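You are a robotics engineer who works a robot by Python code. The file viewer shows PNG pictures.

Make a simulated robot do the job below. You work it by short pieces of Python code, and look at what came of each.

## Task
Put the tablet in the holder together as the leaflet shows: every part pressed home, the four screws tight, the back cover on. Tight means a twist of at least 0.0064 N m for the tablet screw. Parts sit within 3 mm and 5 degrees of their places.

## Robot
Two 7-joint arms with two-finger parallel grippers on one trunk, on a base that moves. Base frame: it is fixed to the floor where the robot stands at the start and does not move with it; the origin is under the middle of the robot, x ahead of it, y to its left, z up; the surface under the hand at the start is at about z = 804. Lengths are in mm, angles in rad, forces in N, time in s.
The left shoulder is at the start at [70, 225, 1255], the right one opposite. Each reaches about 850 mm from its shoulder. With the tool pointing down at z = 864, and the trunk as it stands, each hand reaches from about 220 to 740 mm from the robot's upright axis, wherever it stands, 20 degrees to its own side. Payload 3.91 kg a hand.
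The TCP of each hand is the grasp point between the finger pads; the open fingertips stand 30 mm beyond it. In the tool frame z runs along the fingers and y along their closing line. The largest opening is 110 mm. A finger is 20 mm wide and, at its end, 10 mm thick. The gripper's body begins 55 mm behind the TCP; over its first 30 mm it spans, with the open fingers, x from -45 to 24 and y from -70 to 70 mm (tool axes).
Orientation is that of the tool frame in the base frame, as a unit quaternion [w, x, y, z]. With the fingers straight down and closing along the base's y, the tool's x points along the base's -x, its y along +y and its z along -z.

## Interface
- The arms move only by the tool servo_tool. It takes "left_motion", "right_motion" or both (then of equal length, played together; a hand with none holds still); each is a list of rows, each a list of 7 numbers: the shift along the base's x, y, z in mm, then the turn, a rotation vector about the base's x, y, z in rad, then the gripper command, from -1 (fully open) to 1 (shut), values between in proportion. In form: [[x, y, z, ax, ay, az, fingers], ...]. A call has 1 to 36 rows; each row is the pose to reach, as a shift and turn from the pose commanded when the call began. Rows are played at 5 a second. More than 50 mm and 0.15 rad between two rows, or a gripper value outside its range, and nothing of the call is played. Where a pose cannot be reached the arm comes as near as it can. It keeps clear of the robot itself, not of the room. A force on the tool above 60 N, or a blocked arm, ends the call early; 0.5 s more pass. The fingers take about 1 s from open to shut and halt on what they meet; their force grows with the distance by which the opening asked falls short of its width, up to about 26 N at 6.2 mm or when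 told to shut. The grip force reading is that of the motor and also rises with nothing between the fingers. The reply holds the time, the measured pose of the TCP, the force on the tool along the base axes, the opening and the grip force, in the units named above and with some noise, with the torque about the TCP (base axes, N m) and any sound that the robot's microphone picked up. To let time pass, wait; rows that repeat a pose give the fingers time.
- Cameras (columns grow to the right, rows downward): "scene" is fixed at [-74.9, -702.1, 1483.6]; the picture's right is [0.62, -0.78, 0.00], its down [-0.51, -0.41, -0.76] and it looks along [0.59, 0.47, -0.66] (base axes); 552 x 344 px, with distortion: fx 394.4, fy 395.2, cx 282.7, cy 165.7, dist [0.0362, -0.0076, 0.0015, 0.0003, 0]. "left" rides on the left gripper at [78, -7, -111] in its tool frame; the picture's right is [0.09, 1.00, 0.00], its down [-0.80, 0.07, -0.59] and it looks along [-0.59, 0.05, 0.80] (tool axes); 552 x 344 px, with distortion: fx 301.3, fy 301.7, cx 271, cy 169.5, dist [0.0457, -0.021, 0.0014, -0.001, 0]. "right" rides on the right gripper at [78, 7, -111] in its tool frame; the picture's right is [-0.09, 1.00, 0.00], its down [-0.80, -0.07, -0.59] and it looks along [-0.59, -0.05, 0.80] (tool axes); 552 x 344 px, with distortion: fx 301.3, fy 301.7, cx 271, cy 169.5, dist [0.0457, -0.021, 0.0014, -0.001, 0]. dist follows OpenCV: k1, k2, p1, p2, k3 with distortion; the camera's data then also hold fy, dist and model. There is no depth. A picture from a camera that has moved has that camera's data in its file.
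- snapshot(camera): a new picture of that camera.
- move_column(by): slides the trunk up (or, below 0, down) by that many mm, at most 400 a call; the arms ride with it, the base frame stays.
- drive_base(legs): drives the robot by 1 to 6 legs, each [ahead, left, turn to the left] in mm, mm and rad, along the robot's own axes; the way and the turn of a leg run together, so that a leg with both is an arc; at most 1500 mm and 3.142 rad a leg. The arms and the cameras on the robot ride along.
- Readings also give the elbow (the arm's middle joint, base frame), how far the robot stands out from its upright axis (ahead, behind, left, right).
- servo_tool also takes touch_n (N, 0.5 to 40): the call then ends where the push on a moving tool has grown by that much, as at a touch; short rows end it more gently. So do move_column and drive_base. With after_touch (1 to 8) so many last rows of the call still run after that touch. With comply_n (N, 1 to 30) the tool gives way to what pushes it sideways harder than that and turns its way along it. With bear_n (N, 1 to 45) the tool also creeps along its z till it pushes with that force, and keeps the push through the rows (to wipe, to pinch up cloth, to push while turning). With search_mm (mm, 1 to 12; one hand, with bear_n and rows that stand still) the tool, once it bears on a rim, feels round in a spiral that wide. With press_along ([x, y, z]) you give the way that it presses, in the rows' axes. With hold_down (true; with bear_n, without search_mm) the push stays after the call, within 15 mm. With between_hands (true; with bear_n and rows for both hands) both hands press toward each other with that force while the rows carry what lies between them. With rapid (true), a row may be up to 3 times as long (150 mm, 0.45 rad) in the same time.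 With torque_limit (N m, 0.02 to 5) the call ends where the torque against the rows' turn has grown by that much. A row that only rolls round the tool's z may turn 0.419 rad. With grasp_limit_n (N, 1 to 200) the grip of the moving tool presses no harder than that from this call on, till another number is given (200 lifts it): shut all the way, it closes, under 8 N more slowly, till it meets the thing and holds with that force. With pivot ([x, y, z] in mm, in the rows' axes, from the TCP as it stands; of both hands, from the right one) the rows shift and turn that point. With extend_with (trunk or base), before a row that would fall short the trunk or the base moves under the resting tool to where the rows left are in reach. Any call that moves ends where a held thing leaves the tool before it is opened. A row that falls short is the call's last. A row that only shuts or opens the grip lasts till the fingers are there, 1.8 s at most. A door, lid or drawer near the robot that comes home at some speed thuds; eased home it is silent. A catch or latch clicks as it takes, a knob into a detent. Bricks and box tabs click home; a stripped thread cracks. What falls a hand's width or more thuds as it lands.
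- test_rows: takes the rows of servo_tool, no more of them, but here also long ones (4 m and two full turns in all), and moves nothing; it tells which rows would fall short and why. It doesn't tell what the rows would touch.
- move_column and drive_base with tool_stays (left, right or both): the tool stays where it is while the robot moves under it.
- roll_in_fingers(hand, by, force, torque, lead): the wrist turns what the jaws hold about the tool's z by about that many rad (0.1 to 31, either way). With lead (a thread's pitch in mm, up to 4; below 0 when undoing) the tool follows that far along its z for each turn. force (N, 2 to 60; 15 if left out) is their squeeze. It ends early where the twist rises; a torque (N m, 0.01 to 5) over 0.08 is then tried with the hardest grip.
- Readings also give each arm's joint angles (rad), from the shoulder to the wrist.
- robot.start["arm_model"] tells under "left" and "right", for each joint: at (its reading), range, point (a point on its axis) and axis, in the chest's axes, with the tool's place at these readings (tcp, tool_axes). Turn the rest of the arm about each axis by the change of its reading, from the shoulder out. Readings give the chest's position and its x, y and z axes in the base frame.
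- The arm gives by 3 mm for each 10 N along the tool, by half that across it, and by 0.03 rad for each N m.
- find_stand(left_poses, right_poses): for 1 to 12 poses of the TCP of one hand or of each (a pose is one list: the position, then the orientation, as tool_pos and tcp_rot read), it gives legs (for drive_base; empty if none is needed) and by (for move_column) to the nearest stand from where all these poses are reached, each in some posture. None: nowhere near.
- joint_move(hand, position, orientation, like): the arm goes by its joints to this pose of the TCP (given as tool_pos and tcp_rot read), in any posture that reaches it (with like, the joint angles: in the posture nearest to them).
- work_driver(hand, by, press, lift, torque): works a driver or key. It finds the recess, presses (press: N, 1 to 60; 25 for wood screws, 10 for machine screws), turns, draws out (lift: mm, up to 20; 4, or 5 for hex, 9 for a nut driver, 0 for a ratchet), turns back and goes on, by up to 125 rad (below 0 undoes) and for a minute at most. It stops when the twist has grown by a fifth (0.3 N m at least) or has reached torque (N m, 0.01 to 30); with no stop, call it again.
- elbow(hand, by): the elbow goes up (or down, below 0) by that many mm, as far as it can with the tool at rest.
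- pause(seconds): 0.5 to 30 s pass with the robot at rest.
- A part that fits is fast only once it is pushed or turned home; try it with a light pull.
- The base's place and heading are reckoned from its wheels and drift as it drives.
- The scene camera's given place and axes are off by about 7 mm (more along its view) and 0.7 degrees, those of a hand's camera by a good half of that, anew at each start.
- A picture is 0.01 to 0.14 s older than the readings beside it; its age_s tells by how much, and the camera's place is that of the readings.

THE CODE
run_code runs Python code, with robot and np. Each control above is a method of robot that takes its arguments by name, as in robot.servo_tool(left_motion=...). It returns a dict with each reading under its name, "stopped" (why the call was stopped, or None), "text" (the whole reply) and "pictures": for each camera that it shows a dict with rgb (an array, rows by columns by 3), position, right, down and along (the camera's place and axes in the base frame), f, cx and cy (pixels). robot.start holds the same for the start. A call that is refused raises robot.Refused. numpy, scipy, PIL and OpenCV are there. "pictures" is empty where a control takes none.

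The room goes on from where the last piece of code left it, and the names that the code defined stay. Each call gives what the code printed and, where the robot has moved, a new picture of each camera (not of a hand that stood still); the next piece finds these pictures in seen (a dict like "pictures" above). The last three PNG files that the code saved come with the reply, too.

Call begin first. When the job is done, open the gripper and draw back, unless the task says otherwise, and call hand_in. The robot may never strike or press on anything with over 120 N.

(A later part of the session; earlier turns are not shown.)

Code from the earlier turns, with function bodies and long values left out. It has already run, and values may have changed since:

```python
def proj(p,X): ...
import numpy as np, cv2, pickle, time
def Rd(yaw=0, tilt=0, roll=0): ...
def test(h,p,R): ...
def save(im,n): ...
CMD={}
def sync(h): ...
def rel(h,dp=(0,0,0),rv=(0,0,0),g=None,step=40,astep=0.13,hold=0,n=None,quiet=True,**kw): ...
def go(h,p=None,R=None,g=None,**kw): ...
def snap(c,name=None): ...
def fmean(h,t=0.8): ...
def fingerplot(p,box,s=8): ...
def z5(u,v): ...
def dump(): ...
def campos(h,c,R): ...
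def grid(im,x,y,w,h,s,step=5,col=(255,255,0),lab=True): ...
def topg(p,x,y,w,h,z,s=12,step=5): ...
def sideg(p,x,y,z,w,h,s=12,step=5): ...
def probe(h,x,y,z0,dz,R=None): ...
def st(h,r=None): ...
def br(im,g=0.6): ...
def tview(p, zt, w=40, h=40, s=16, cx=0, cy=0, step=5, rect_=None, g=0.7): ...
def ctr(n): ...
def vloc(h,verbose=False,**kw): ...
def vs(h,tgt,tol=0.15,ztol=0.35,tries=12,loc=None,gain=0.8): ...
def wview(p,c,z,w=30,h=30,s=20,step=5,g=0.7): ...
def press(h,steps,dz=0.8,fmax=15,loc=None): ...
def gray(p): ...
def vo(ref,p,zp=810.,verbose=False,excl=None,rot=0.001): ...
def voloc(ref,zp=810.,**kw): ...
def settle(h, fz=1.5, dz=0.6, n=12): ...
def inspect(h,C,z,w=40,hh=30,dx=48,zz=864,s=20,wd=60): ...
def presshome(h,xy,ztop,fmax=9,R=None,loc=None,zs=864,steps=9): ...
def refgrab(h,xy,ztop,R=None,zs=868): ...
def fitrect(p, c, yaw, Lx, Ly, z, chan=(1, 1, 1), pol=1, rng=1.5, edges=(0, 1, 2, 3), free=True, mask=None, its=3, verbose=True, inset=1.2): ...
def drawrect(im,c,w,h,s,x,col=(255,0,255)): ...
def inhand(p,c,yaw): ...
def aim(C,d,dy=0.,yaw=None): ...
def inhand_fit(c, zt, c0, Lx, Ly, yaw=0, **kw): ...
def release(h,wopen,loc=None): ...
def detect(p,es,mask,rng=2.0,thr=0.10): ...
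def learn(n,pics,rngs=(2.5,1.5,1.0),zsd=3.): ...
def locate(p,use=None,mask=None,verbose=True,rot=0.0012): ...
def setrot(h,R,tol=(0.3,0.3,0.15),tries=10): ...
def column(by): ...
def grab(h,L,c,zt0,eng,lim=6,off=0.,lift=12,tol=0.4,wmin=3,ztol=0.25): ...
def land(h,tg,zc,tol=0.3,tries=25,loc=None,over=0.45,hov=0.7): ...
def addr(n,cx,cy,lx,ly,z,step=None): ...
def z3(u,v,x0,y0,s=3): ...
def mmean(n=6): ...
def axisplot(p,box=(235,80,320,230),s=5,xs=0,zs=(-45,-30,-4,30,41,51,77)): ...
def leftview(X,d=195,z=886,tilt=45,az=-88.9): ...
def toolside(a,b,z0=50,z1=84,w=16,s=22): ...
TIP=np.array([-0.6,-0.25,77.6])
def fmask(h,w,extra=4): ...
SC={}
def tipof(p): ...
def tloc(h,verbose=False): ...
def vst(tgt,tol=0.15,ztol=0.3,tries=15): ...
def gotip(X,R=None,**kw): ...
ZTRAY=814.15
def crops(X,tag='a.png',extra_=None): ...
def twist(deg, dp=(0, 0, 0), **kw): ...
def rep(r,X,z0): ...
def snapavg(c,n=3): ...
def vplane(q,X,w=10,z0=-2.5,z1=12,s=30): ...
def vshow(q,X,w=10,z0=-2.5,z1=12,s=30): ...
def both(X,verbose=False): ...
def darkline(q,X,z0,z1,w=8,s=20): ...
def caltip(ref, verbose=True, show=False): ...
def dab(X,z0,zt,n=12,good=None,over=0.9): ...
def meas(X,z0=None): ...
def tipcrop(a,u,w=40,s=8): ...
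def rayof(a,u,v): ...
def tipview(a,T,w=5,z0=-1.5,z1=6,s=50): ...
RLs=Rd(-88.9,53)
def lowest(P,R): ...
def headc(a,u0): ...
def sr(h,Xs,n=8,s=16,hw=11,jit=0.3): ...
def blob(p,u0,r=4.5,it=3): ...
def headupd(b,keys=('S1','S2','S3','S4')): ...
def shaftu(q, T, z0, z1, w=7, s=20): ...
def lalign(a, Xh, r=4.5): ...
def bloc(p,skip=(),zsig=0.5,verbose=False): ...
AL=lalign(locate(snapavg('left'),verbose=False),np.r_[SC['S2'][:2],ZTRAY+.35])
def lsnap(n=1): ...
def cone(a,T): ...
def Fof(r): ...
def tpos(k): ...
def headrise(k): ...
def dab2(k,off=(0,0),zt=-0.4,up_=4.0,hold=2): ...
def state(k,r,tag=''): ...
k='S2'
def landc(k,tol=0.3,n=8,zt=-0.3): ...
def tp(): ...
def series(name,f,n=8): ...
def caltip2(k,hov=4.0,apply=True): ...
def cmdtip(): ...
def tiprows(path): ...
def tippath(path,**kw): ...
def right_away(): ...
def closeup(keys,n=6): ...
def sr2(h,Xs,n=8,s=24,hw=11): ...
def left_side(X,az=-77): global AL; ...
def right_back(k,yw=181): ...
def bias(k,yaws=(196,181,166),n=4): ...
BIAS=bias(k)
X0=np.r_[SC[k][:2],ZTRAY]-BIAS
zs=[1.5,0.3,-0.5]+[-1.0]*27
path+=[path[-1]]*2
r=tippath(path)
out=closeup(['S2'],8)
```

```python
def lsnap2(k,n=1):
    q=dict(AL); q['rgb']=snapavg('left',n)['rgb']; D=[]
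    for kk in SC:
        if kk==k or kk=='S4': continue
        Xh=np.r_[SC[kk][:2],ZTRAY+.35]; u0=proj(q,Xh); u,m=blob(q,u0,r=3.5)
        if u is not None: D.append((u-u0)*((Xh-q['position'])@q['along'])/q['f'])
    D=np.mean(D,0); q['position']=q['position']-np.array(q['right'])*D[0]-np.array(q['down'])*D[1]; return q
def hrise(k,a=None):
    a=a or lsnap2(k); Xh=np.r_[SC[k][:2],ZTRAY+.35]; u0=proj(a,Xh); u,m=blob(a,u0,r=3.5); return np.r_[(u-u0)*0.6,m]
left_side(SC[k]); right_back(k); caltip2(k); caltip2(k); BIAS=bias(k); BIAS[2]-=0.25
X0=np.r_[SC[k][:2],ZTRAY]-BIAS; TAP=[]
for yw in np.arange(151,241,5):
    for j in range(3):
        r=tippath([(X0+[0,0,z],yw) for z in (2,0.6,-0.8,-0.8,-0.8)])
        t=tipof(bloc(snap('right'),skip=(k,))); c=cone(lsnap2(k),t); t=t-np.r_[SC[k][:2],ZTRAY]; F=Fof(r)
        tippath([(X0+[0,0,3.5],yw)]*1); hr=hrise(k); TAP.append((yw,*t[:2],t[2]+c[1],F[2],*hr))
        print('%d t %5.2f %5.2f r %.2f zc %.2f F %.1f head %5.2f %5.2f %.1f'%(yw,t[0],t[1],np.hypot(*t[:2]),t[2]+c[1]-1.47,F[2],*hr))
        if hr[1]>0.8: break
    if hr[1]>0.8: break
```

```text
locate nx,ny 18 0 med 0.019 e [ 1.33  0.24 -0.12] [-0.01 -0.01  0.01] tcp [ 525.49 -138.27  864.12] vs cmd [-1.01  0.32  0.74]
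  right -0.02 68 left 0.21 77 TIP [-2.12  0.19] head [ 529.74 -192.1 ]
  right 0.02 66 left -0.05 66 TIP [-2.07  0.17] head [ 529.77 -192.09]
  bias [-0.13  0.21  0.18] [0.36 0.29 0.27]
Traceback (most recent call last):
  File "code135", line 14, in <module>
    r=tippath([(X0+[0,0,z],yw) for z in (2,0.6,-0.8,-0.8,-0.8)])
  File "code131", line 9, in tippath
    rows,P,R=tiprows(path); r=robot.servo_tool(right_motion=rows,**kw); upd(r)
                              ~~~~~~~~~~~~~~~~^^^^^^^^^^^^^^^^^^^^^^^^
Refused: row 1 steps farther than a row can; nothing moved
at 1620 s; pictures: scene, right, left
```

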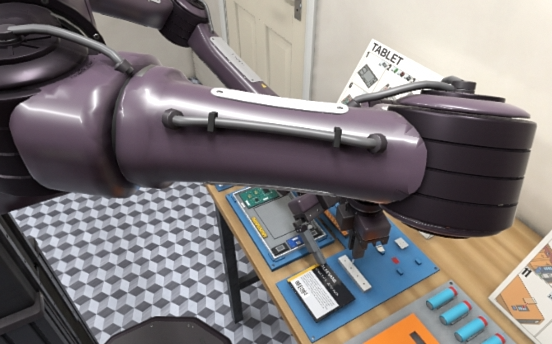

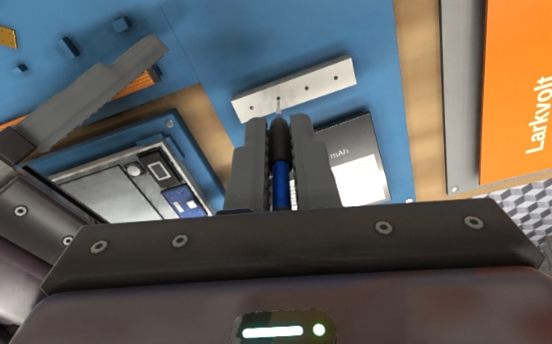

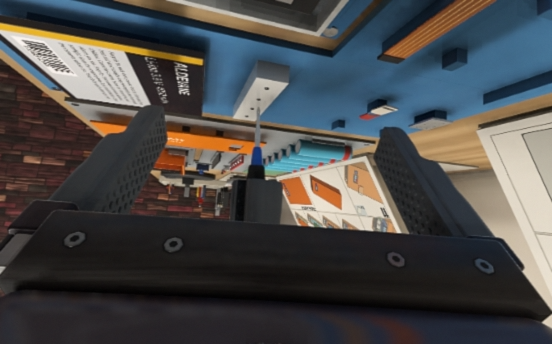

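```python
gotip(X0+[0,0,3.5],Rd(151),hold=1)
import io,contextlib
def quiet(f,*a,**kw):
    with contextlib.redirect_stdout(io.StringIO()): return f(*a,**kw)
for yw in np.arange(151,241,5):
    for j in range(3):
        r=tippath([(X0+[0,0,z],yw) for z in (2,0.6,-0.8,-0.8,-0.8)])
        t=tipof(quiet(bloc,snap('right'),skip=(k,))); c=cone(lsnap2(k),t); t=t-np.r_[SC[k][:2],ZTRAY]; F=Fof(r)
        tippath([(X0+[0,0,3.5],yw)]*1); hr=hrise(k); TAP.append((yw,*t[:2],t[2]+c[1],F[2],*hr))
        print('%d t %5.2f %5.2f r %.2f zc %.2f F %.1f head %5.2f %5.2f %.1f'%(yw,t[0],t[1],np.hypot(*t[:2]),t[2]+c[1]-1.47,F[2],*hr))
        if hr[1]>0.8: break
    if hr[1]>0.8: break
save(crops(np.r_[SC[k][:2],ZTRAY+3]),'b.png')
```

```text
151 t  0.40  0.20 r 0.44 zc 0.02 F 1.1 head -0.10 -0.01 4.2
151 t  0.44  0.74 r 0.86 zc 0.01 F 0.9 head -0.01 -0.03 4.1
151 t  0.05  0.35 r 0.35 zc 0.11 F 1.1 head -0.13 -0.09 4.1
156 t -0.02  0.06 r 0.06 zc 0.00 F 1.4 head -0.03 -0.01 4.3
156 t -0.29 -0.18 r 0.34 zc 0.09 F 1.2 head -0.06  0.00 4.4
156 t -0.14 -0.11 r 0.18 zc 0.09 F 0.5 head -0.06 -0.01 4.4
161 t  0.52  0.19 r 0.55 zc -0.06 F 1.4 head -0.10 -0.01 4.1
161 t  0.10  0.57 r 0.58 zc -0.02 F 2.7 head -0.05  0.05 4.3
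161 t -0.20  0.08 r 0.22 zc 0.04 F 0.2 head -0.09  0.01 4.3
166 t -0.05  0.47 r 0.47 zc -0.04 F 0.0 head -0.17  0.01 4.0
166 t  0.02 -0.20 r 0.21 zc -0.09 F 2.2 head -0.10  0.06 4.4
166 t  0.35  0.39 r 0.52 zc -0.08 F 2.3 head -0.12  0.04 4.2
171 t  0.40 -0.21 r 0.45 zc -0.11 F 2.0 head -0.08 -0.00 3.8
171 t -0.05  0.13 r 0.14 zc -0.04 F 1.7 head -0.15 -0.03 4.1
171 t  0.03  0.48 r 0.48 zc -0.02 F 1.3 head -0.03 -0.02 4.2
176 t  0.37  0.38 r 0.53 zc -0.11 F 1.8 head -0.04 -0.07 4.1
176 t  0.19  0.00 r 0.19 zc -0.14 F 2.3 head -0.03  0.07 3.6
176 t  0.12  0.70 r 0.71 zc -0.18 F 2.2 head -0.22 -0.02 4.0
181 t  0.21 -0.34 r 0.40 zc -0.12 F 1.8 head -0.69 -0.08 3.8
181 t  0.01 -0.42 r 0.42 zc -0.09 F 1.5 head -0.14  0.01 4.2
181 t -0.11  0.05 r 0.13 zc -0.13 F 1.0 head -0.11 -0.02 4.0
186 t  0.17  0.32 r 0.37 zc -0.13 F 1.1 head -0.11  0.00 4.4
186 t  0.32 -0.22 r 0.38 zc -0.16 F 1.9 head -0.18  0.01 4.3
186 t  0.59  0.02 r 0.59 zc -0.16 F 1.0 head -0.20 -0.00 4.1
191 t  0.28  0.36 r 0.45 zc -0.15 F 2.5 head -0.04  0.05 4.3
191 t  0.02  0.21 r 0.22 zc -0.15 F 2.1 head -0.08  0.02 4.0
191 t -0.02  0.28 r 0.29 zc -0.11 F -0.0 head -0.05 -0.03 3.8
196 t  0.73  0.17 r 0.75 zc 2.64 F 1.6 head -0.17 -0.04 4.1
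196 t -0.14  0.12 r 0.18 zc 0.51 F -0.5 head -0.14 -0.02 4.0
196 t -0.29 -0.35 r 0.46 zc 0.21 F -0.0 head -0.15 -0.03 4.0
201 t -0.28 -0.68 r 0.74 zc 0.34 F -0.0 head -0.15 -0.05 4.2
201 t  0.49  0.13 r 0.50 zc -0.03 F -0.3 head -0.12 -0.05 4.0
201 t  0.16 -0.21 r 0.26 zc 0.32 F -0.9 head -0.17 -0.03 4.1
206 t  0.15  0.16 r 0.22 zc 0.71 F -0.6 head -0.15 -0.05 4.3
206 t  0.44 -0.38 r 0.58 zc 0.85 F 0.4 head -0.16 -0.03 4.1
206 t  0.23  0.24 r 0.33 zc 0.50 F -0.2 head -0.17 -0.02 4.1
211 t -0.29  0.05 r 0.30 zc 0.27 F -1.0 head -0.19 -0.05 4.3
211 t -0.00  0.55 r 0.55 zc 0.53 F 0.3 head -0.14 -0.07 4.4
211 t  0.07  0.05 r 0.09 zc 0.52 F -0.1 head -0.19 -0.04 4.2
216 t  0.67  0.21 r 0.71 zc 0.15 F -0.4 head -0.16 -0.09 4.0
216 t  0.07  0.02 r 0.08 zc 0.04 F -0.4 head -0.15 -0.06 4.3
216 t  0.66  0.45 r 0.80 zc 0.30 F -0.5 head -0.18 -0.08 4.2
221 t  0.93 -0.52 r 1.06 zc 0.53 F -0.5 head -0.13 -0.06 4.3
221 t  0.35  0.75 r 0.83 zc 0.19 F -0.2 head -0.12 -0.05 4.2
221 t  0.38  0.03 r 0.38 zc 0.25 F -0.6 head -0.18 -0.07 4.3
226 t  0.66  0.10 r 0.66 zc 0.78 F -0.3 head -0.20 -0.07 4.3
226 t  0.58  0.06 r 0.59 zc 0.21 F -0.2 head -0.15 -0.06 4.1
226 t  0.23  0.16 r 0.28 zc -0.02 F -0.2 head -0.12 -0.05 4.3
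231 t  0.92  0.31 r 0.97 zc -0.24 F -0.7 head -0.14 -0.08 4.3
231 t  0.70 -0.25 r 0.75 zc 0.04 F 0.1 head -0.11 -0.08 4.0
231 t  0.59  0.63 r 0.86 zc 0.59 F -0.2 head -0.11 -0.05 4.3
236 t  0.66  0.20 r 0.68 zc 0.23 F -0.3 head -0.14 -0.07 4.4
236 t  0.47 -0.04 r 0.47 zc -0.02 F -0.6 head -0.16 -0.08 4.4
236 t  0.89 -0.11 r 0.90 zc 0.83 F -0.3 head -0.10 -0.08 4.1
at 1713 s; pictures: scene, right, b.png
```

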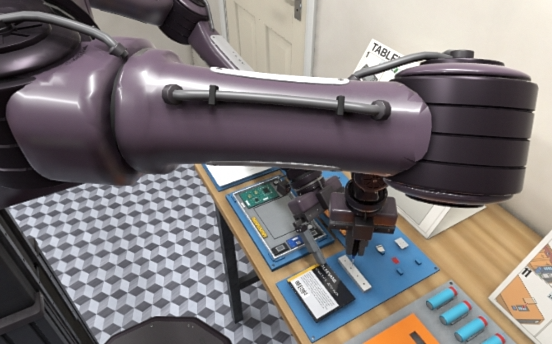

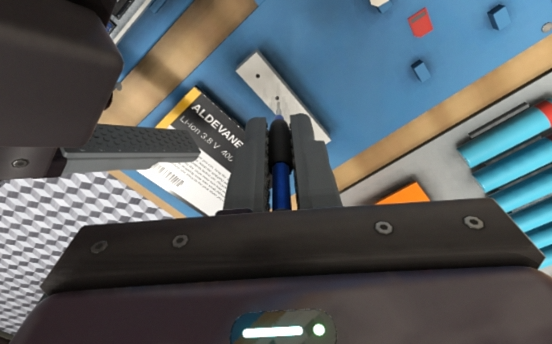

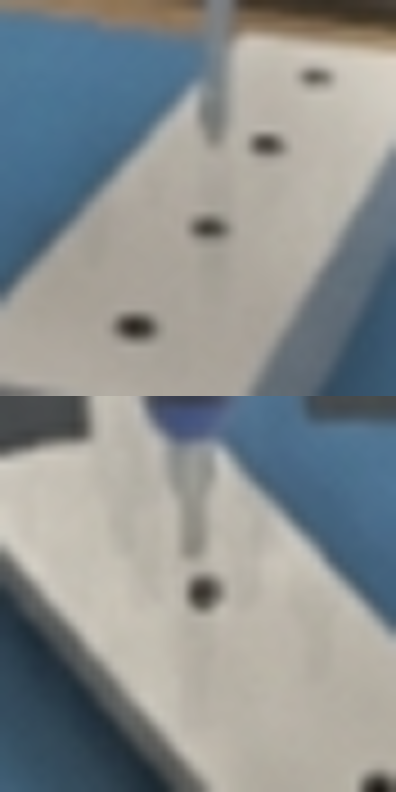

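```python
gotip(X0+[0,0,8],Rd(181),hold=1); caltip2(k); caltip2(k); BIAS=bias(k,yaws=(196,211),n=3); BIAS[2]-=0.25
X0=np.r_[SC[k][:2],ZTRAY]-BIAS
gotip(X0+[0,0,3.5],Rd(186),hold=1)
def tapscan(yaws,n=3,depth=1.0):
    global X0
    for yw in yaws:
        for j in range(n):
            r=tippath([(X0+[0,0,z],yw) for z in (2,0.6,-depth,-depth,-depth)])
            t=tipof(quiet(bloc,snap('right'),skip=(k,))); c=cone(lsnap2(k),t); t=t-np.r_[SC[k][:2],ZTRAY]; F=Fof(r); ch=r['chest position'][2]
            tippath([(X0+[0,0,3.5],yw)]*1); hr=hrise(k); TAP.append((yw,*t[:2],t[2]+c[1],F[2],*hr))
            print('%d t %5.2f %5.2f r %.2f zc %.2f F %.1f head %5.2f %5.2f %.1f chest %.1f'%(yw,t[0],t[1],np.hypot(*t[:2]),t[2]+c[1]-1.47,F[2],*hr,ch))
            X0=X0+np.r_[-0.2*t[:2],0.07*(F[2]-depth*3)]
            if hr[1]>0.8 or hr[2]<2: return
tapscan(np.arange(186,242,5))
save(crops(np.r_[SC[k][:2],ZTRAY+3]),'b.png')
```

```text
right -0.08 64 left 0.08 48 TIP [-2.14  0.24] head [ 529.68 -192.1 ]
  right -0.0 64 left 0.09 56 TIP [-2.23  0.24] head [ 529.6  -192.08]
  bias [-0.2   0.16  0.17] [0.29 0.33 0.1 ]
186 t -0.08 -0.36 r 0.37 zc 0.60 F -0.4 head  0.05  0.00 3.9 chest 1329.8
186 t  0.11  0.51 r 0.52 zc 0.35 F -0.7 head  0.03  0.02 4.2 chest 1329.8
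186 t -0.09 -0.04 r 0.10 zc -0.23 F 0.2 head  0.03  0.05 4.5 chest 1329.9
191 t  0.39  0.17 r 0.42 zc -0.20 F 0.9 head  0.02 -0.03 4.0 chest 1329.9
191 t -0.27 -0.07 r 0.28 zc -0.12 F 0.3 head  0.08 -0.02 3.9 chest 1329.9
191 t  0.66 -0.08 r 0.67 zc -0.12 F -0.4 head  0.04 -0.02 3.9 chest 1329.8
196 t  0.41  0.03 r 0.42 zc -0.31 F 1.1 head -0.11  0.02 4.0 chest 1330.1
196 t -0.10  0.60 r 0.61 zc -0.36 F 0.9 head -0.61 -0.01 4.2 chest 1330.1
196 t -0.32  0.09 r 0.34 zc -0.34 F 2.1 head -0.13 -0.01 3.9 chest 1330.1
201 t  0.02  0.23 r 0.23 zc -0.36 F 1.8 head  0.00  0.04 4.1 chest 1330.1
201 t -0.02 -0.17 r 0.17 zc -0.29 F 1.4 head -0.52 -0.04 4.2 chest 1330.1
201 t  0.15  0.45 r 0.47 zc -0.44 F 2.8 head -0.02  0.04 3.9 chest 1330.2
206 t -0.28 -0.06 r 0.29 zc -0.35 F 4.2 head -0.03  0.02 3.9 chest 1330.2
206 t  0.66  0.41 r 0.77 zc -0.29 F 2.7 head -0.06  0.03 4.2 chest 1330.1
206 t -0.15 -0.01 r 0.15 zc -0.41 F 3.8 head -0.05  0.01 3.8 chest 1330.2
211 t  0.34  0.10 r 0.35 zc -0.47 F 3.0 head -0.16 -0.02 4.4 chest 1330.1
211 t -0.42 -0.11 r 0.43 zc -0.46 F 2.0 head -0.51 -0.04 4.5 chest 1330.2
211 t -0.10  0.27 r 0.29 zc -0.39 F 2.2 head -0.66 -0.04 4.2 chest 1330.1
216 t -0.11  0.52 r 0.53 zc -0.42 F 1.7 head -0.17  0.10 3.8 chest 1330.1
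216 t -0.01 -0.15 r 0.15 zc -0.43 F 2.7 head -0.03 -0.05 4.1 chest 1326.8
216 t -0.19 -0.20 r 0.27 zc -0.51 F 2.2 head -0.06 -0.01 4.1 chest 1327.3
221 t -0.05 -0.62 r 0.62 zc -0.44 F 2.3 head -0.04 -0.02 3.9 chest 1327.3
221 t  0.12  0.21 r 0.24 zc -0.48 F 2.5 head -0.06 -0.05 4.0 chest 1327.3
221 t  0.84 -0.51 r 0.98 zc -0.46 F 3.1 head  0.01  0.03 4.4 chest 1326.8
226 t  0.36  0.35 r 0.50 zc -0.50 F 2.5 head -0.06 -0.04 4.0 chest 1327.5
226 t  0.41 -0.13 r 0.43 zc -0.44 F 2.2 head -0.19 -0.04 3.9 chest 1327.5
226 t  0.18  0.03 r 0.18 zc -0.52 F 4.3 head -0.12  0.00 4.3 chest 1326.5
231 t -0.11 -0.18 r 0.21 zc -0.57 F 3.5 head -0.11 -0.00 4.2 chest 1326.5
231 t -0.51 -0.22 r 0.56 zc -0.58 F 2.6 head -0.12  0.01 4.4 chest 1326.4
231 t -0.15  0.11 r 0.19 zc -0.58 F 4.7 head -0.08 -0.06 4.1 chest 1326.5
236 t  0.37  0.37 r 0.52 zc -0.62 F 3.0 head -0.05  0.04 0.0 chest 1326.4
at 1775 s; pictures: scene, right, b.png
```

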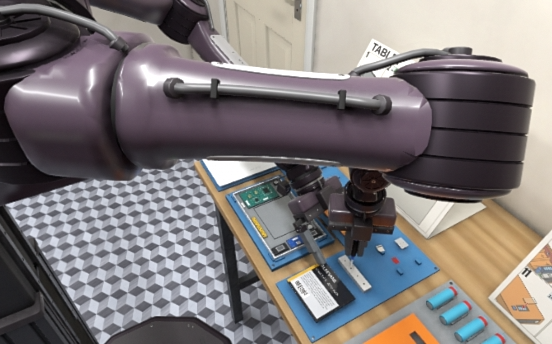

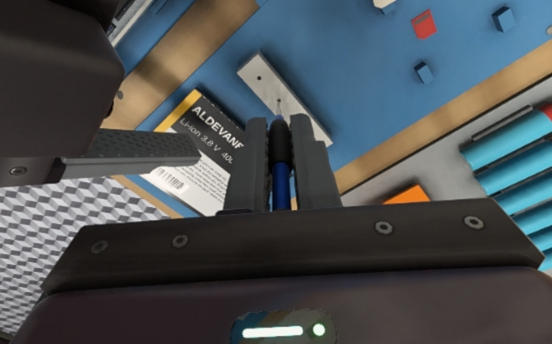

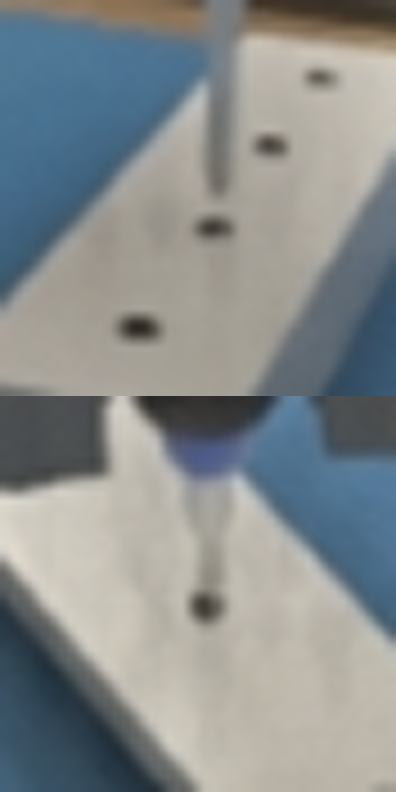

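```python
def slowlift(X0,z0,z1,yw,n=16): return tippath([(X0+[0,0,z],yw) for z in np.linspace(z0,z1,n)])
for depth in (2.8,):
    gotip(X0+[0,0,3],Rd(290),hold=1)
    zs=[1.5,0.3,-0.5,-1.2,-2.0]+[-depth]*22
    path=[(X0+[0,0,z],290-5*(i+1)) for i,z in enumerate(zs)]; path+=[path[-1]]*2; yw=path[-1][1]
    r=tippath(path); t=tipof(quiet(bloc,snap('right'),skip=(k,))); c=cone(lsnap2(k),t); t=t-np.r_[SC[k][:2],ZTRAY]; print(yw,t,'zc',t[2]+c[1]-1.47,Fof(r))
    c1=crops(np.r_[SC[k][:2],ZTRAY+3])
    slowlift(X0,-depth,5,yw,24); print(hrise(k)); c2=crops(np.r_[SC[k][:2],ZTRAY+3])
save(np.hstack([c1,c2]),'a.png')
gotip(X0+[0,0,8],Rd(181),hold=1); caltip2(k)
```

```text
155 [ 0.4   0.7  -1.88] zc -0.7820500769163277 [ 0.69 -0.23  6.62]
[-0.83  0.63  7.06]
  right -0.03 66 left -0.67 29 TIP [-1.54  0.28] head [ 529.3  -193.16]
at 1792 s; pictures: scene, right, a.png
```

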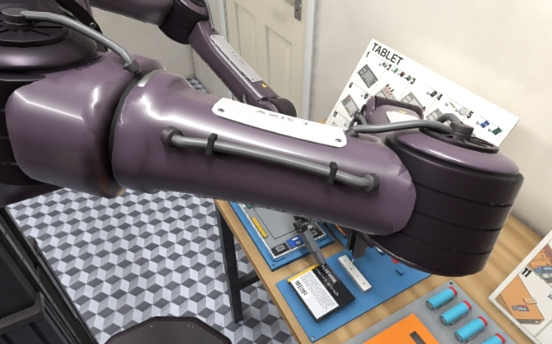

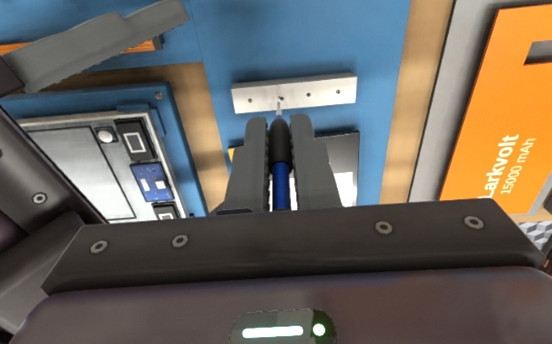

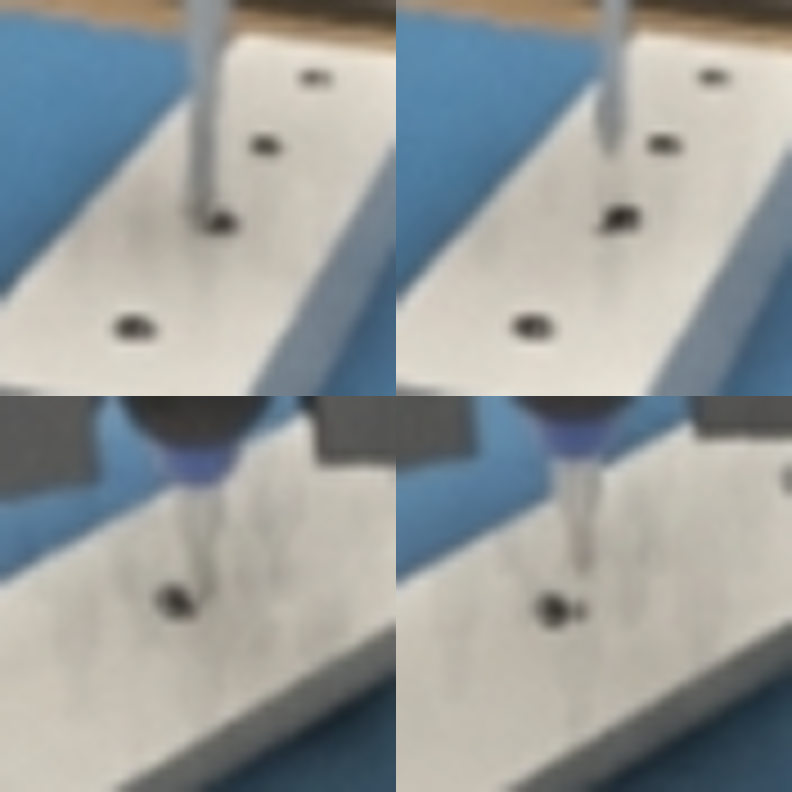

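```python
SC['S2'][:2]=[529.7,-192.2]
right_away()
rel('left',(0,0,40)); go('left',(535,-200,900),RLs,g=1)
S=SC['S2']; c=np.array([S[0]-1,S[1]+58,841.5]); P=campos('left',c,RLs); go('left',P+[0,0,12],RLs); r=go('left',P,RLs,touch_n=3,hold=1)
a=snapavg('left',6); u=(proj(a,S)+[-4,6]).round().astype(int); im=a['rgb'][max(u[1]-25,0):u[1]+30,u[0]-35:u[0]+35][::-1,::-1]
save(cv2.resize(br(im.copy(),.7),None,fx=12,fy=12,interpolation=cv2.INTER_CUBIC),'a.png')
```

```text
at 1799 s; pictures: scene, right, left, a.png
```

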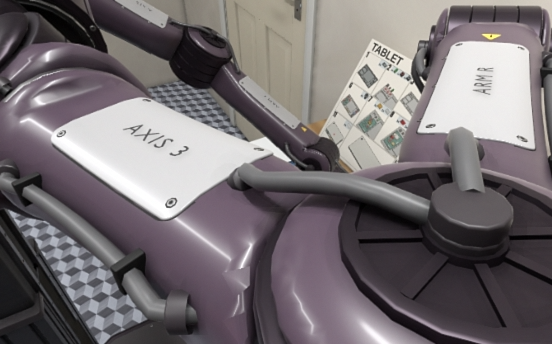

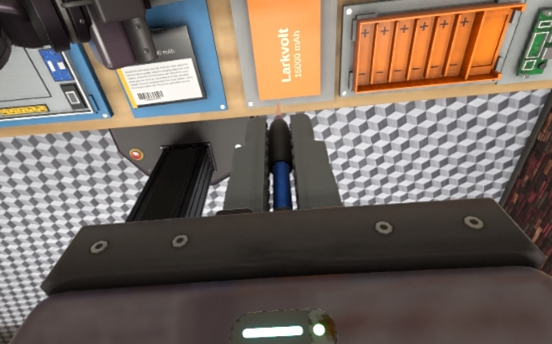

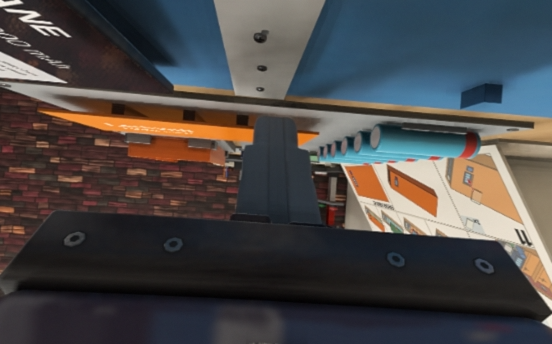

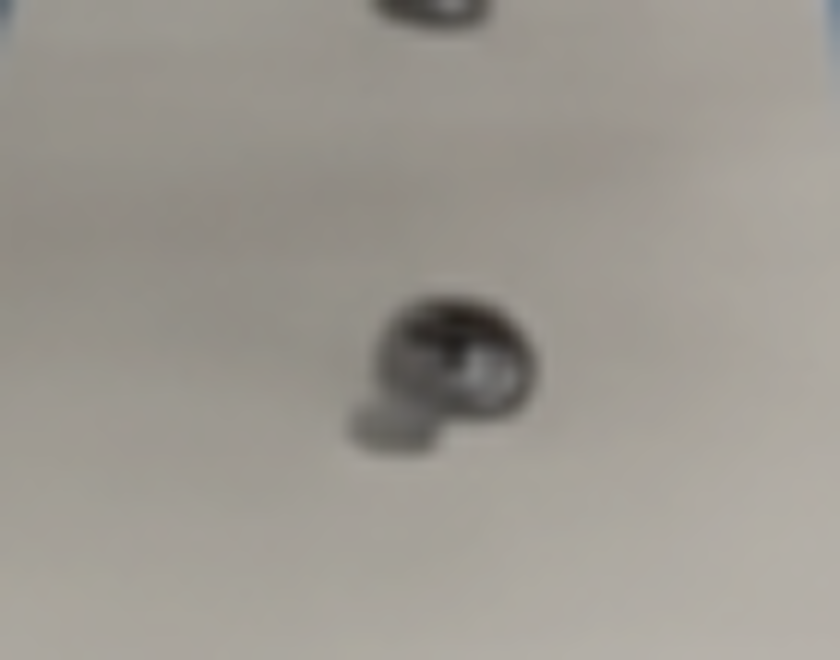

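```python
rel('left',(0,10,60)); go('left',(560,-150,1020),Rd(-88.9,25),g=-1,hold=1)
a=snapavg('left',3); save(cv2.resize(a['rgb'][:230][::-1,::-1],None,fx=2.4,fy=2.4,interpolation=cv2.INTER_CUBIC),'a.png')
save(np.hstack([robot.start['pictures'][c]['rgb'] for c in ('scene','left')]),'b.png')
```

```text
at 1801 s; pictures: scene, left, a.png, b.png
```

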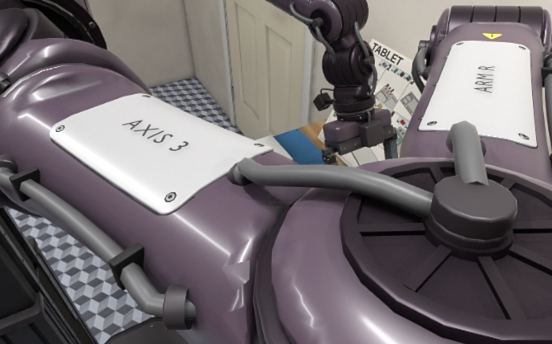

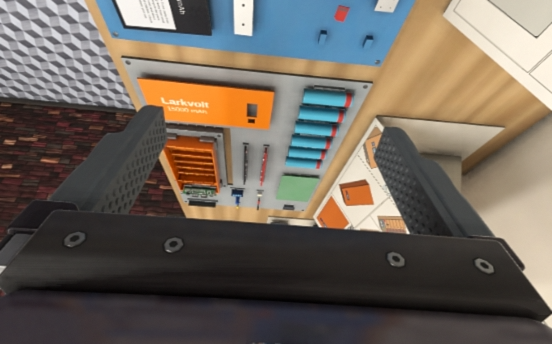

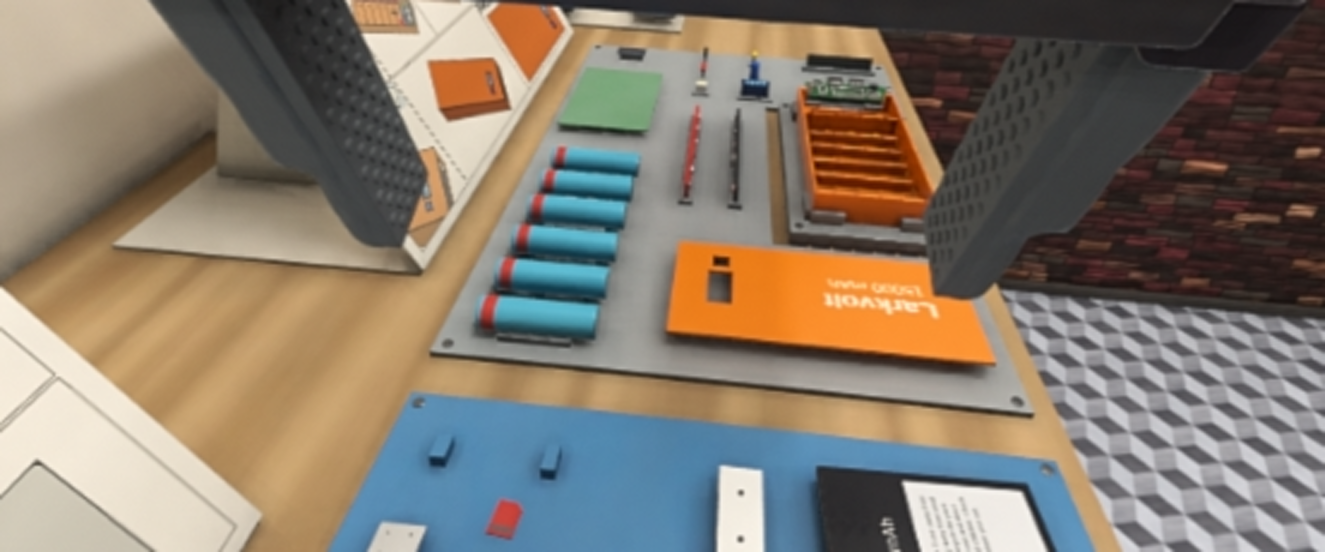

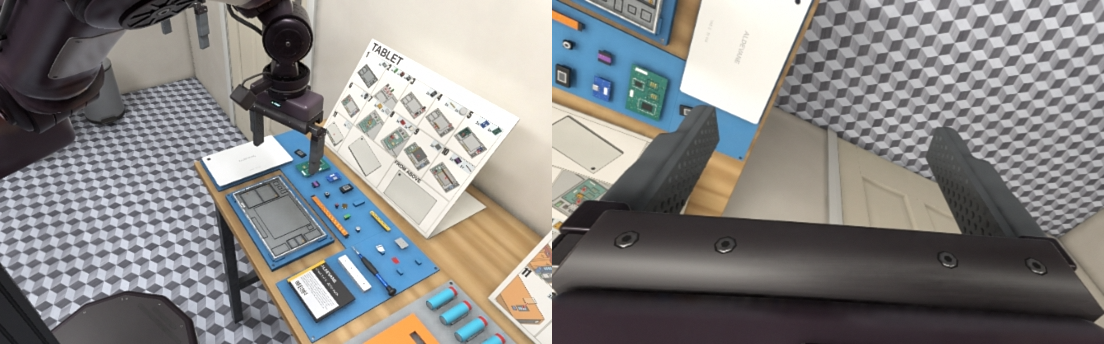

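```python
gotip(np.array([470,-420,1020.]),Rd(181))
go('left',(535,-200,900),RLs,g=1); out=[]
for kk in ('S3','S4'):
    S=SC[kk]; c=np.array([S[0]-1,S[1]+54,841.5]); P=campos('left',c,RLs)
    if kk=='S4': P[2]+=1.5
    print(P, quiet(test,'left',P,RLs)['text'])
    go('left',P+[0,0,12],RLs); r=go('left',P,RLs,touch_n=3,hold=1); out.append(sr2('left',S,8))
rel('left',(0,30,30))
def flat(im):
    M=cv2.getRotationMatrix2D((264,264),5.5,1); im=cv2.warpAffine(im,M,(528,528),borderMode=cv2.BORDER_REPLICATE); return cv2.resize(im[110:370,64:464],(400,520))
save(np.hstack(out),'a.png'); save(np.hstack([flat(o) for o in out]),'b.png')
```

```text
>> right hand out of reach, approached as far as the arm can: row 2 (row 2: joint 3, 5 at its end (1 is at the shoulder); short by 7.0 mm and 0.0 rad)
Traceback (most recent call last):
  File "code141", line 1, in <module>
    gotip(np.array([470,-420,1020.]),Rd(181))
    ~~~~~^^^^^^^^^^^^^^^^^^^^^^^^^^^^^^^^^^^^
  File "code101", line 17, in gotip
    return go('right',np.array(X,float)-R@TIP,R,**kw)
RuntimeError: out of reach
at 1802 s; pictures: scene, right
```

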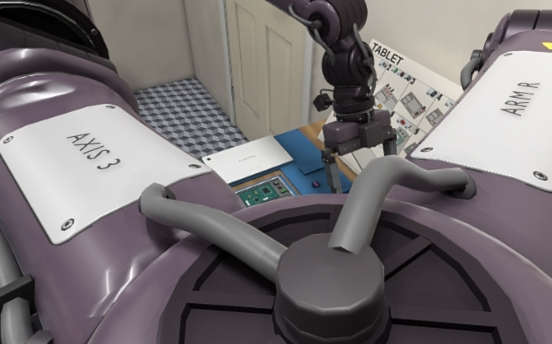

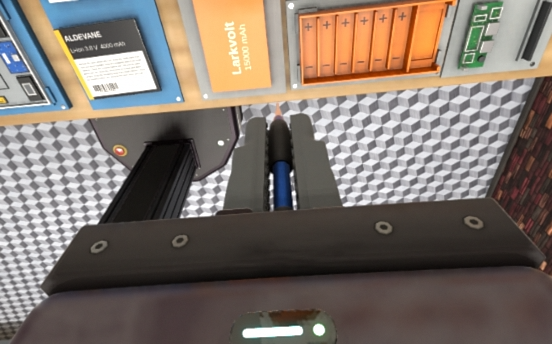

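```python
sync('right'); gotip(np.array([500,-430,950.]),Rd(181))
go('left',(535,-200,900),RLs,g=1); out=[]
def flat(im):
    M=cv2.getRotationMatrix2D((264,264),5.5,1); im=cv2.warpAffine(im,M,(528,528),borderMode=cv2.BORDER_REPLICATE); return cv2.resize(im[110:370,64:464],(400,520))
for kk in ('S3','S4'):
    S=SC[kk]; c=np.array([S[0]-1,S[1]+54,841.5]); P=campos('left',c,RLs)
    if kk=='S4': P[2]+=1.5
    tx=quiet(test,'left',P,RLs)['text']; print(P,tx)
    if 'every' not in tx: continue
    go('left',P+[0,0,12],RLs); r=go('left',P,RLs,touch_n=3,hold=1); out.append(sr2('left',S,8))
rel('left',(0,30,30))
save(np.hstack(out),'a.png'); save(np.hstack([flat(o) for o in out]),'b.png')
```

```text
[ 540.68 -291.15  838.78] left hand would fall short: row 3 (row 3: the arm would meet the robot's body; short by 12.0 mm and 0.0 rad; the last pose is in reach with the trunk moved by -100.0 mm; with extend_with the robot looks for a place from which the rows are in reach)
[ 541.08 -311.02  840.28] left hand would fall short: row 4 (row 4: the arm would meet the robot's body; short by 28.0 mm and 0.0 rad; the last pose is in reach with the trunk moved by -100.0 mm; with extend_with the robot looks for a place from which the rows are in reach)
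Traceback (most recent call last):
  File "code142", line 12, in <module>
    save(np.hstack(out),'a.png'); save(np.hstack([flat(o) for o in out]),'b.png')
         ~~~~~~~~~^^^^^
ValueError: need at least one array to concatenate
at 1806 s; pictures: scene, right, left
```

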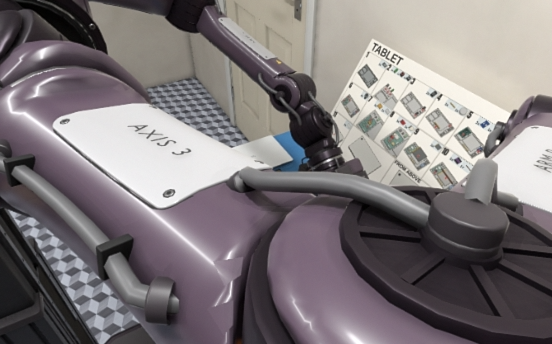

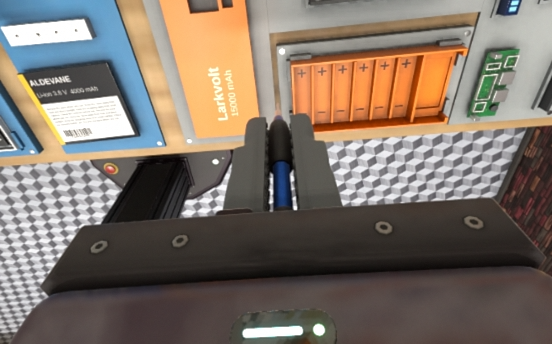

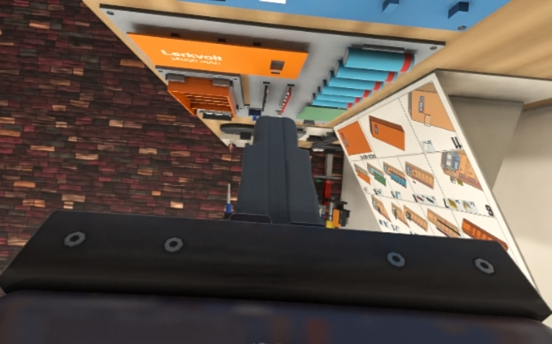

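```python
k='S1'; SC['S2'][:2]=[529.0,-193.7]
left_side(SC[k]); right_back(k)
b=bloc(snapavg('right'),skip=('S2',),verbose=True); headupd(b,('S2',)); print(SC)
# length of the driver: touch the tray between the screws
Z=[]
for i in range(4):
    gotip(np.r_[SC[k][:2]+[6,-8],ZTRAY+1],Rd(181),hold=1); r=gotip(np.r_[SC[k][:2]+[6,-8],ZTRAY-1.8],Rd(181),hold=3); T=tipof(bloc(snapavg('right',2))); c=cone(lsnap2(k),T); Z.append(T[2]-ZTRAY); print(T[2]-ZTRAY,c,Fof(r))
rel('right',(0,0,5))
```

```text
bloc n 3 shift [-0.   -0.08  0.08] res px [-0.01  0.1   0.04 -0.07 -0.03 -0.02]
{'S1': array([ 529.34, -172.14,  814.47]), 'S2': array([ 529.12, -193.56,  814.47]), 'S3': array([ 530.23, -212.29,  814.47]), 'S4': array([ 530.63, -232.16,  814.47])}
-1.078113862065834 [0.11 1.57] [-0.13 -0.02  0.77]
-1.0654039337038057 [0.11 1.58] [-0.17 -0.14  2.15]
-0.9515392482846892 [-0.04  1.39] [ 0.01 -0.58  2.31]
-1.30004587739802 [0.13 1.8 ] [-0.34 -0.37  3.49]
at 1819 s; pictures: scene, right, left
```

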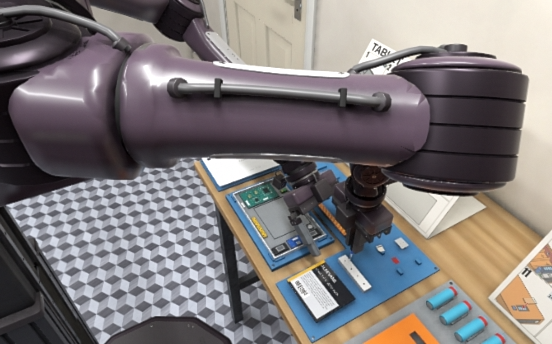

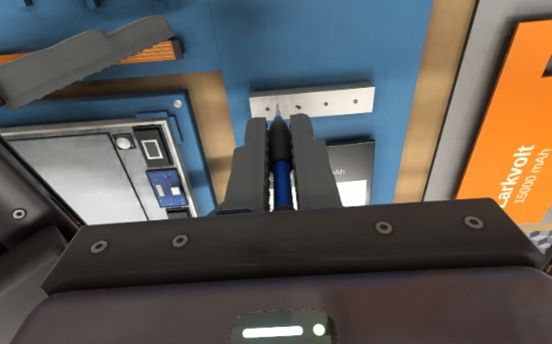

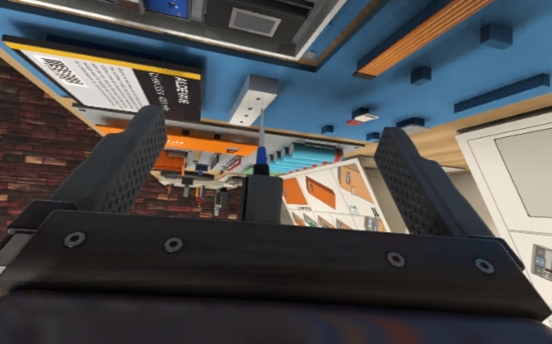

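```python
TIP[2]=75.9
def lsnap2(k,n=1):
    q=dict(AL); q['rgb']=snapavg('left',n)['rgb']; D=[]
    for kk in LREF:
        Xh=np.r_[SC[kk][:2],ZTRAY+.35]; u0=proj(q,Xh); u,m=blob(q,u0,r=3.2)
        if u is not None: D.append((u-u0)*((Xh-q['position'])@q['along'])/q['f'])
    D=np.mean(D,0); q['position']=q['position']-np.array(q['right'])*D[0]-np.array(q['down'])*D[1]; return q
LREF=['S3','S4']
caltip2(k); caltip2(k); BIAS=bias(k,yaws=(160,145),n=4)
X0=np.r_[SC[k][:2],ZTRAY+0.7]-BIAS
def obs(r,tag=''):
    T=tipof(quiet(bloc,snap('right'),skip=(k,))); c=cone(lsnap2(k),T); t=T-np.r_[SC[k][:2],ZTRAY]; F=Fof(r)
    print('  %s t %5.2f %5.2f %5.2f r %.2f zsum %.2f lat %.2f'%(tag,*t,np.hypot(*t[:2]),t[2]+c[1],c[0]),'F',F.round(1),'chest',r['chest position'][2]); return t,F
def rosette(yw,amp=0.7,n=16,bear=1):
    gotip(X0+[0,0,2],Rd(yw),hold=1); gotip(X0+[0,0,0.1],Rd(yw),hold=1)
    Z=cmdtip(); path=[]
    for i in range(n):
        a_=i*np.pi*(1+1/7.3); d=np.r_[np.cos(a_),np.sin(a_),0]*amp; prev=path[-1][0] if path else Z
        path+=[((prev+Z+d)/2,yw),(Z+d,yw)]
    path+=[(Z,yw)]*3
    r=tippath(path,bear_n=bear); t,F=obs(r,'rub %d'%yw)
    CMD['right'][0]=CMD['right'][0]+[0,0,t[2]-0.3*F[2]-0.8]
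    rel('right',(0,0,4),hold=1); print('     head',hrise(k)); return t,F
rosette(145)
save(crops(np.r_[SC[k][:2],ZTRAY+3]),'b.png')
```

```text
right 0.64 22 left 1.51 63 TIP [-3.24 -0.42] head [ 529.46 -172.11]
  right 0.07 54 left 0.32 60 TIP [-3.59 -0.5 ] head [ 529.24 -172.14]
  bias [ 0.7   0.16 -0.94] [0.28 0.25 0.37]
  rub 145 t  0.16  0.33  0.35 r 0.37 zsum 1.66 lat 1.35 F [ 1.1 -0.9  2.1] chest 1335.4
     head [-0.05 -0.02  4.04]
at 1836 s; pictures: scene, right, b.png
```

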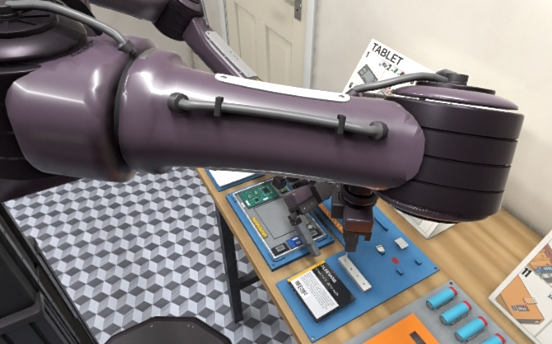

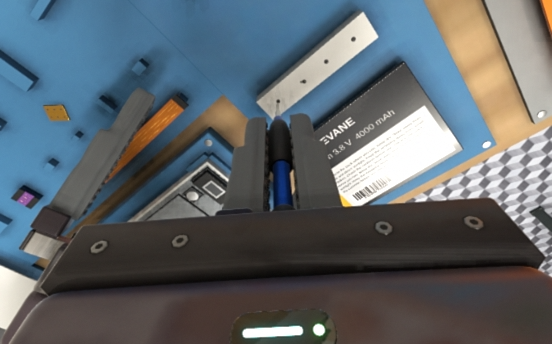

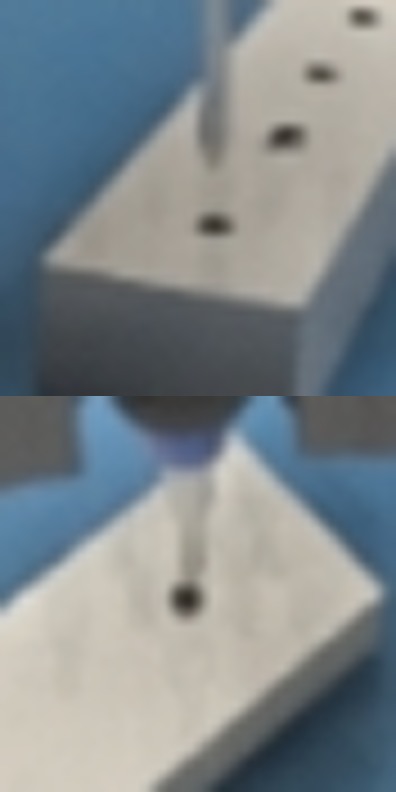

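```python
def cone(a,T):
    Tc_=T+CMD['right'][1]@np.r_[-TIP[:2]*31/57,-31]
    u0=proj(a,Tc_); x0,y0=np.round(u0).astype(int); G=a['rgb'][y0-16:y0+17,x0-12:x0+13].astype(float)
    w=np.clip((G[...,2]-G[...,1]*1.15-10),0,None); yy,xx=np.mgrid[y0-16:y0+17,x0-12:x0+13]; u=np.array([(w*xx).sum(),(w*yy).sum()])/w.sum()
    dep=(Tc_-a['position'])@a['along']; return (u-u0)*dep/a['f']
def recal(k,yw=181,yaws=None):
    global X0,BIAS
    gotip(np.r_[SC[k][:2],ZTRAY+8],Rd(yw),hold=1); caltip2(k); BIAS=bias(k,yaws=yaws or (yw,),n=6 if yaws is None else 3); X0=np.r_[SC[k][:2],ZTRAY+0.7]-BIAS
for yw in (140,150,135,155):
    recal(k,yaws=(160,yw)); rosette(yw)
```

```text
right 0.01 59 left -0.25 60 TIP [-3.33 -0.5 ] head [ 529.24 -172.14]
  bias [1.24 0.15 0.05] [0.24 0.13 0.43]
  rub 140 t -0.62  0.29  0.53 r 0.69 zsum 1.21 lat 0.13 F [ 0.1 -0.2  1.2] chest 1335.4
     head [-0.12 -0.04  4.11]
  right -0.04 61 left 0.04 62 TIP [-3.37 -0.46] head [ 529.24 -172.14]
  bias [ 1.17  0.17 -0.23] [0.32 0.32 0.29]
  rub 150 t  0.36 -0.11  0.68 r 0.38 zsum 1.33 lat 0.21 F [ 0.1  0.1 -0.6] chest 1334.9
     head [0.32 0.16 4.34]
  right -0.06 71 left 0.14 66 TIP [-3.5 -0.4] head [ 529.7  -172.34]
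  locate nx,ny 13 4 med 0.023 e [ 0.13 -0.45 -0.17] [ 0.    0.   -0.01] tcp [ 532.9  -174.86  891.53] vs cmd [ 1.    0.24 -2.02]
  locate nx,ny 13 5 med 0.039 e [ 0.45 -1.35 -0.08] [ 0.01 -0.01  0.02] tcp [ 533.5  -174.59  893.4 ] vs cmd [ 1.6   0.51 -1.15]
  locate nx,ny 13 4 med 0.019 e [ 0.73  0.89 -0.22] [ 0.01 -0.    0.01] tcp [ 532.93 -175.56  892.06] vs cmd [ 1.04 -0.46 -1.49]
  bias [ 1.28  0.29 -0.63] [0.32 0.35 0.19]
  rub 135 t  0.14 -0.41  0.60 r 0.43 zsum 1.33 lat 0.27 F [-0.2  0.8  0.1] chest 1334.9
     head [-0.37 -0.01  4.18]
  right -0.07 61 left 0.19 75 TIP [-3.68 -0.33] head [ 529.2  -172.48]
  bias [ 1.39 -0.1  -0.82] [0.31 0.41 0.37]
  rub 155 t  0.30  0.15  0.99 r 0.34 zsum 1.15 lat 0.12 F [ 0.  -0.5  0.6] chest 1335.4
     head [ 0.06 -0.09  4.11]
at 1898 s; pictures: scene, right
```

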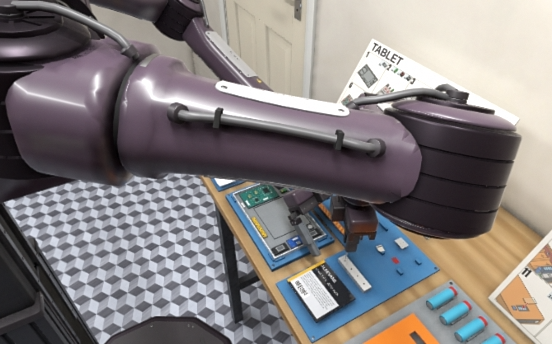

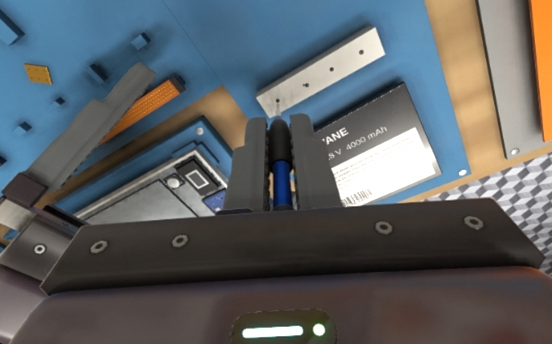

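```python
rel('right',(0,0,30))
rel('left',(0,60,120)); go('left',(600,130,1000),Rd(0,25),hold=1)
a=snapavg('left',3); save(cv2.resize(a['rgb'][:230][::-1,::-1],None,fx=2.4,fy=2.4,interpolation=cv2.INTER_CUBIC),'a.png')
```

```text
at 1904 s; pictures: scene, right, left, a.png
```

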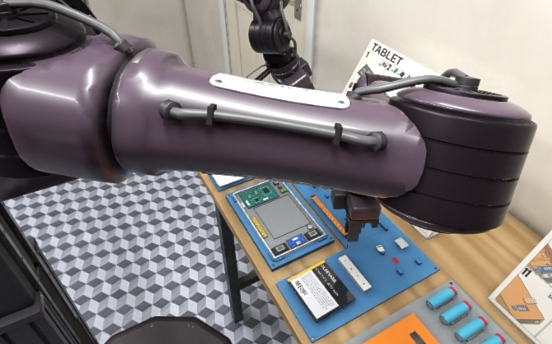

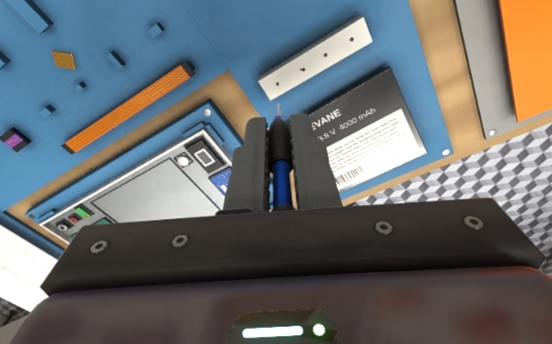

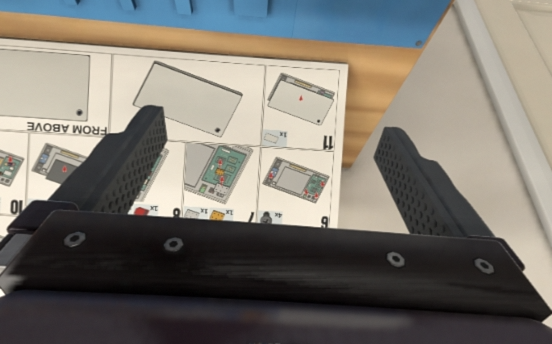

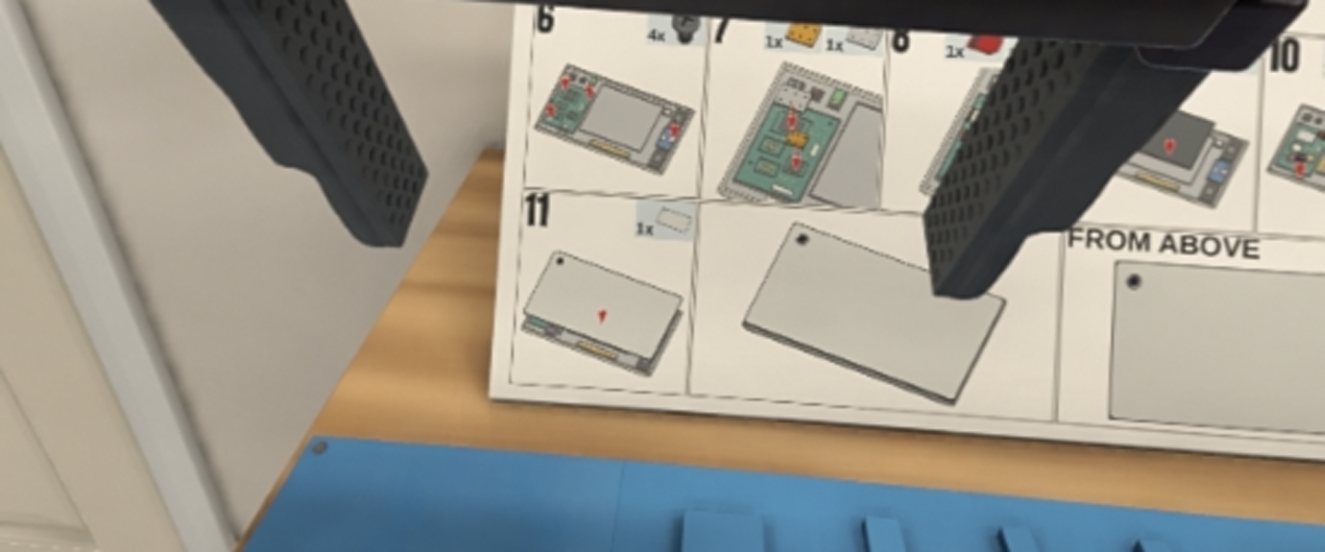

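```python
go('left',(700,135,985),Rd(0,40),hold=1,touch_n=4)
a=snapavg('left',5); save(cv2.resize(br(a['rgb'][:200,150:420][::-1,::-1].copy(),.8),None,fx=4,fy=4,interpolation=cv2.INTER_CUBIC),'a.png')
```

```text
at 1908 s; pictures: scene, left, a.png
```

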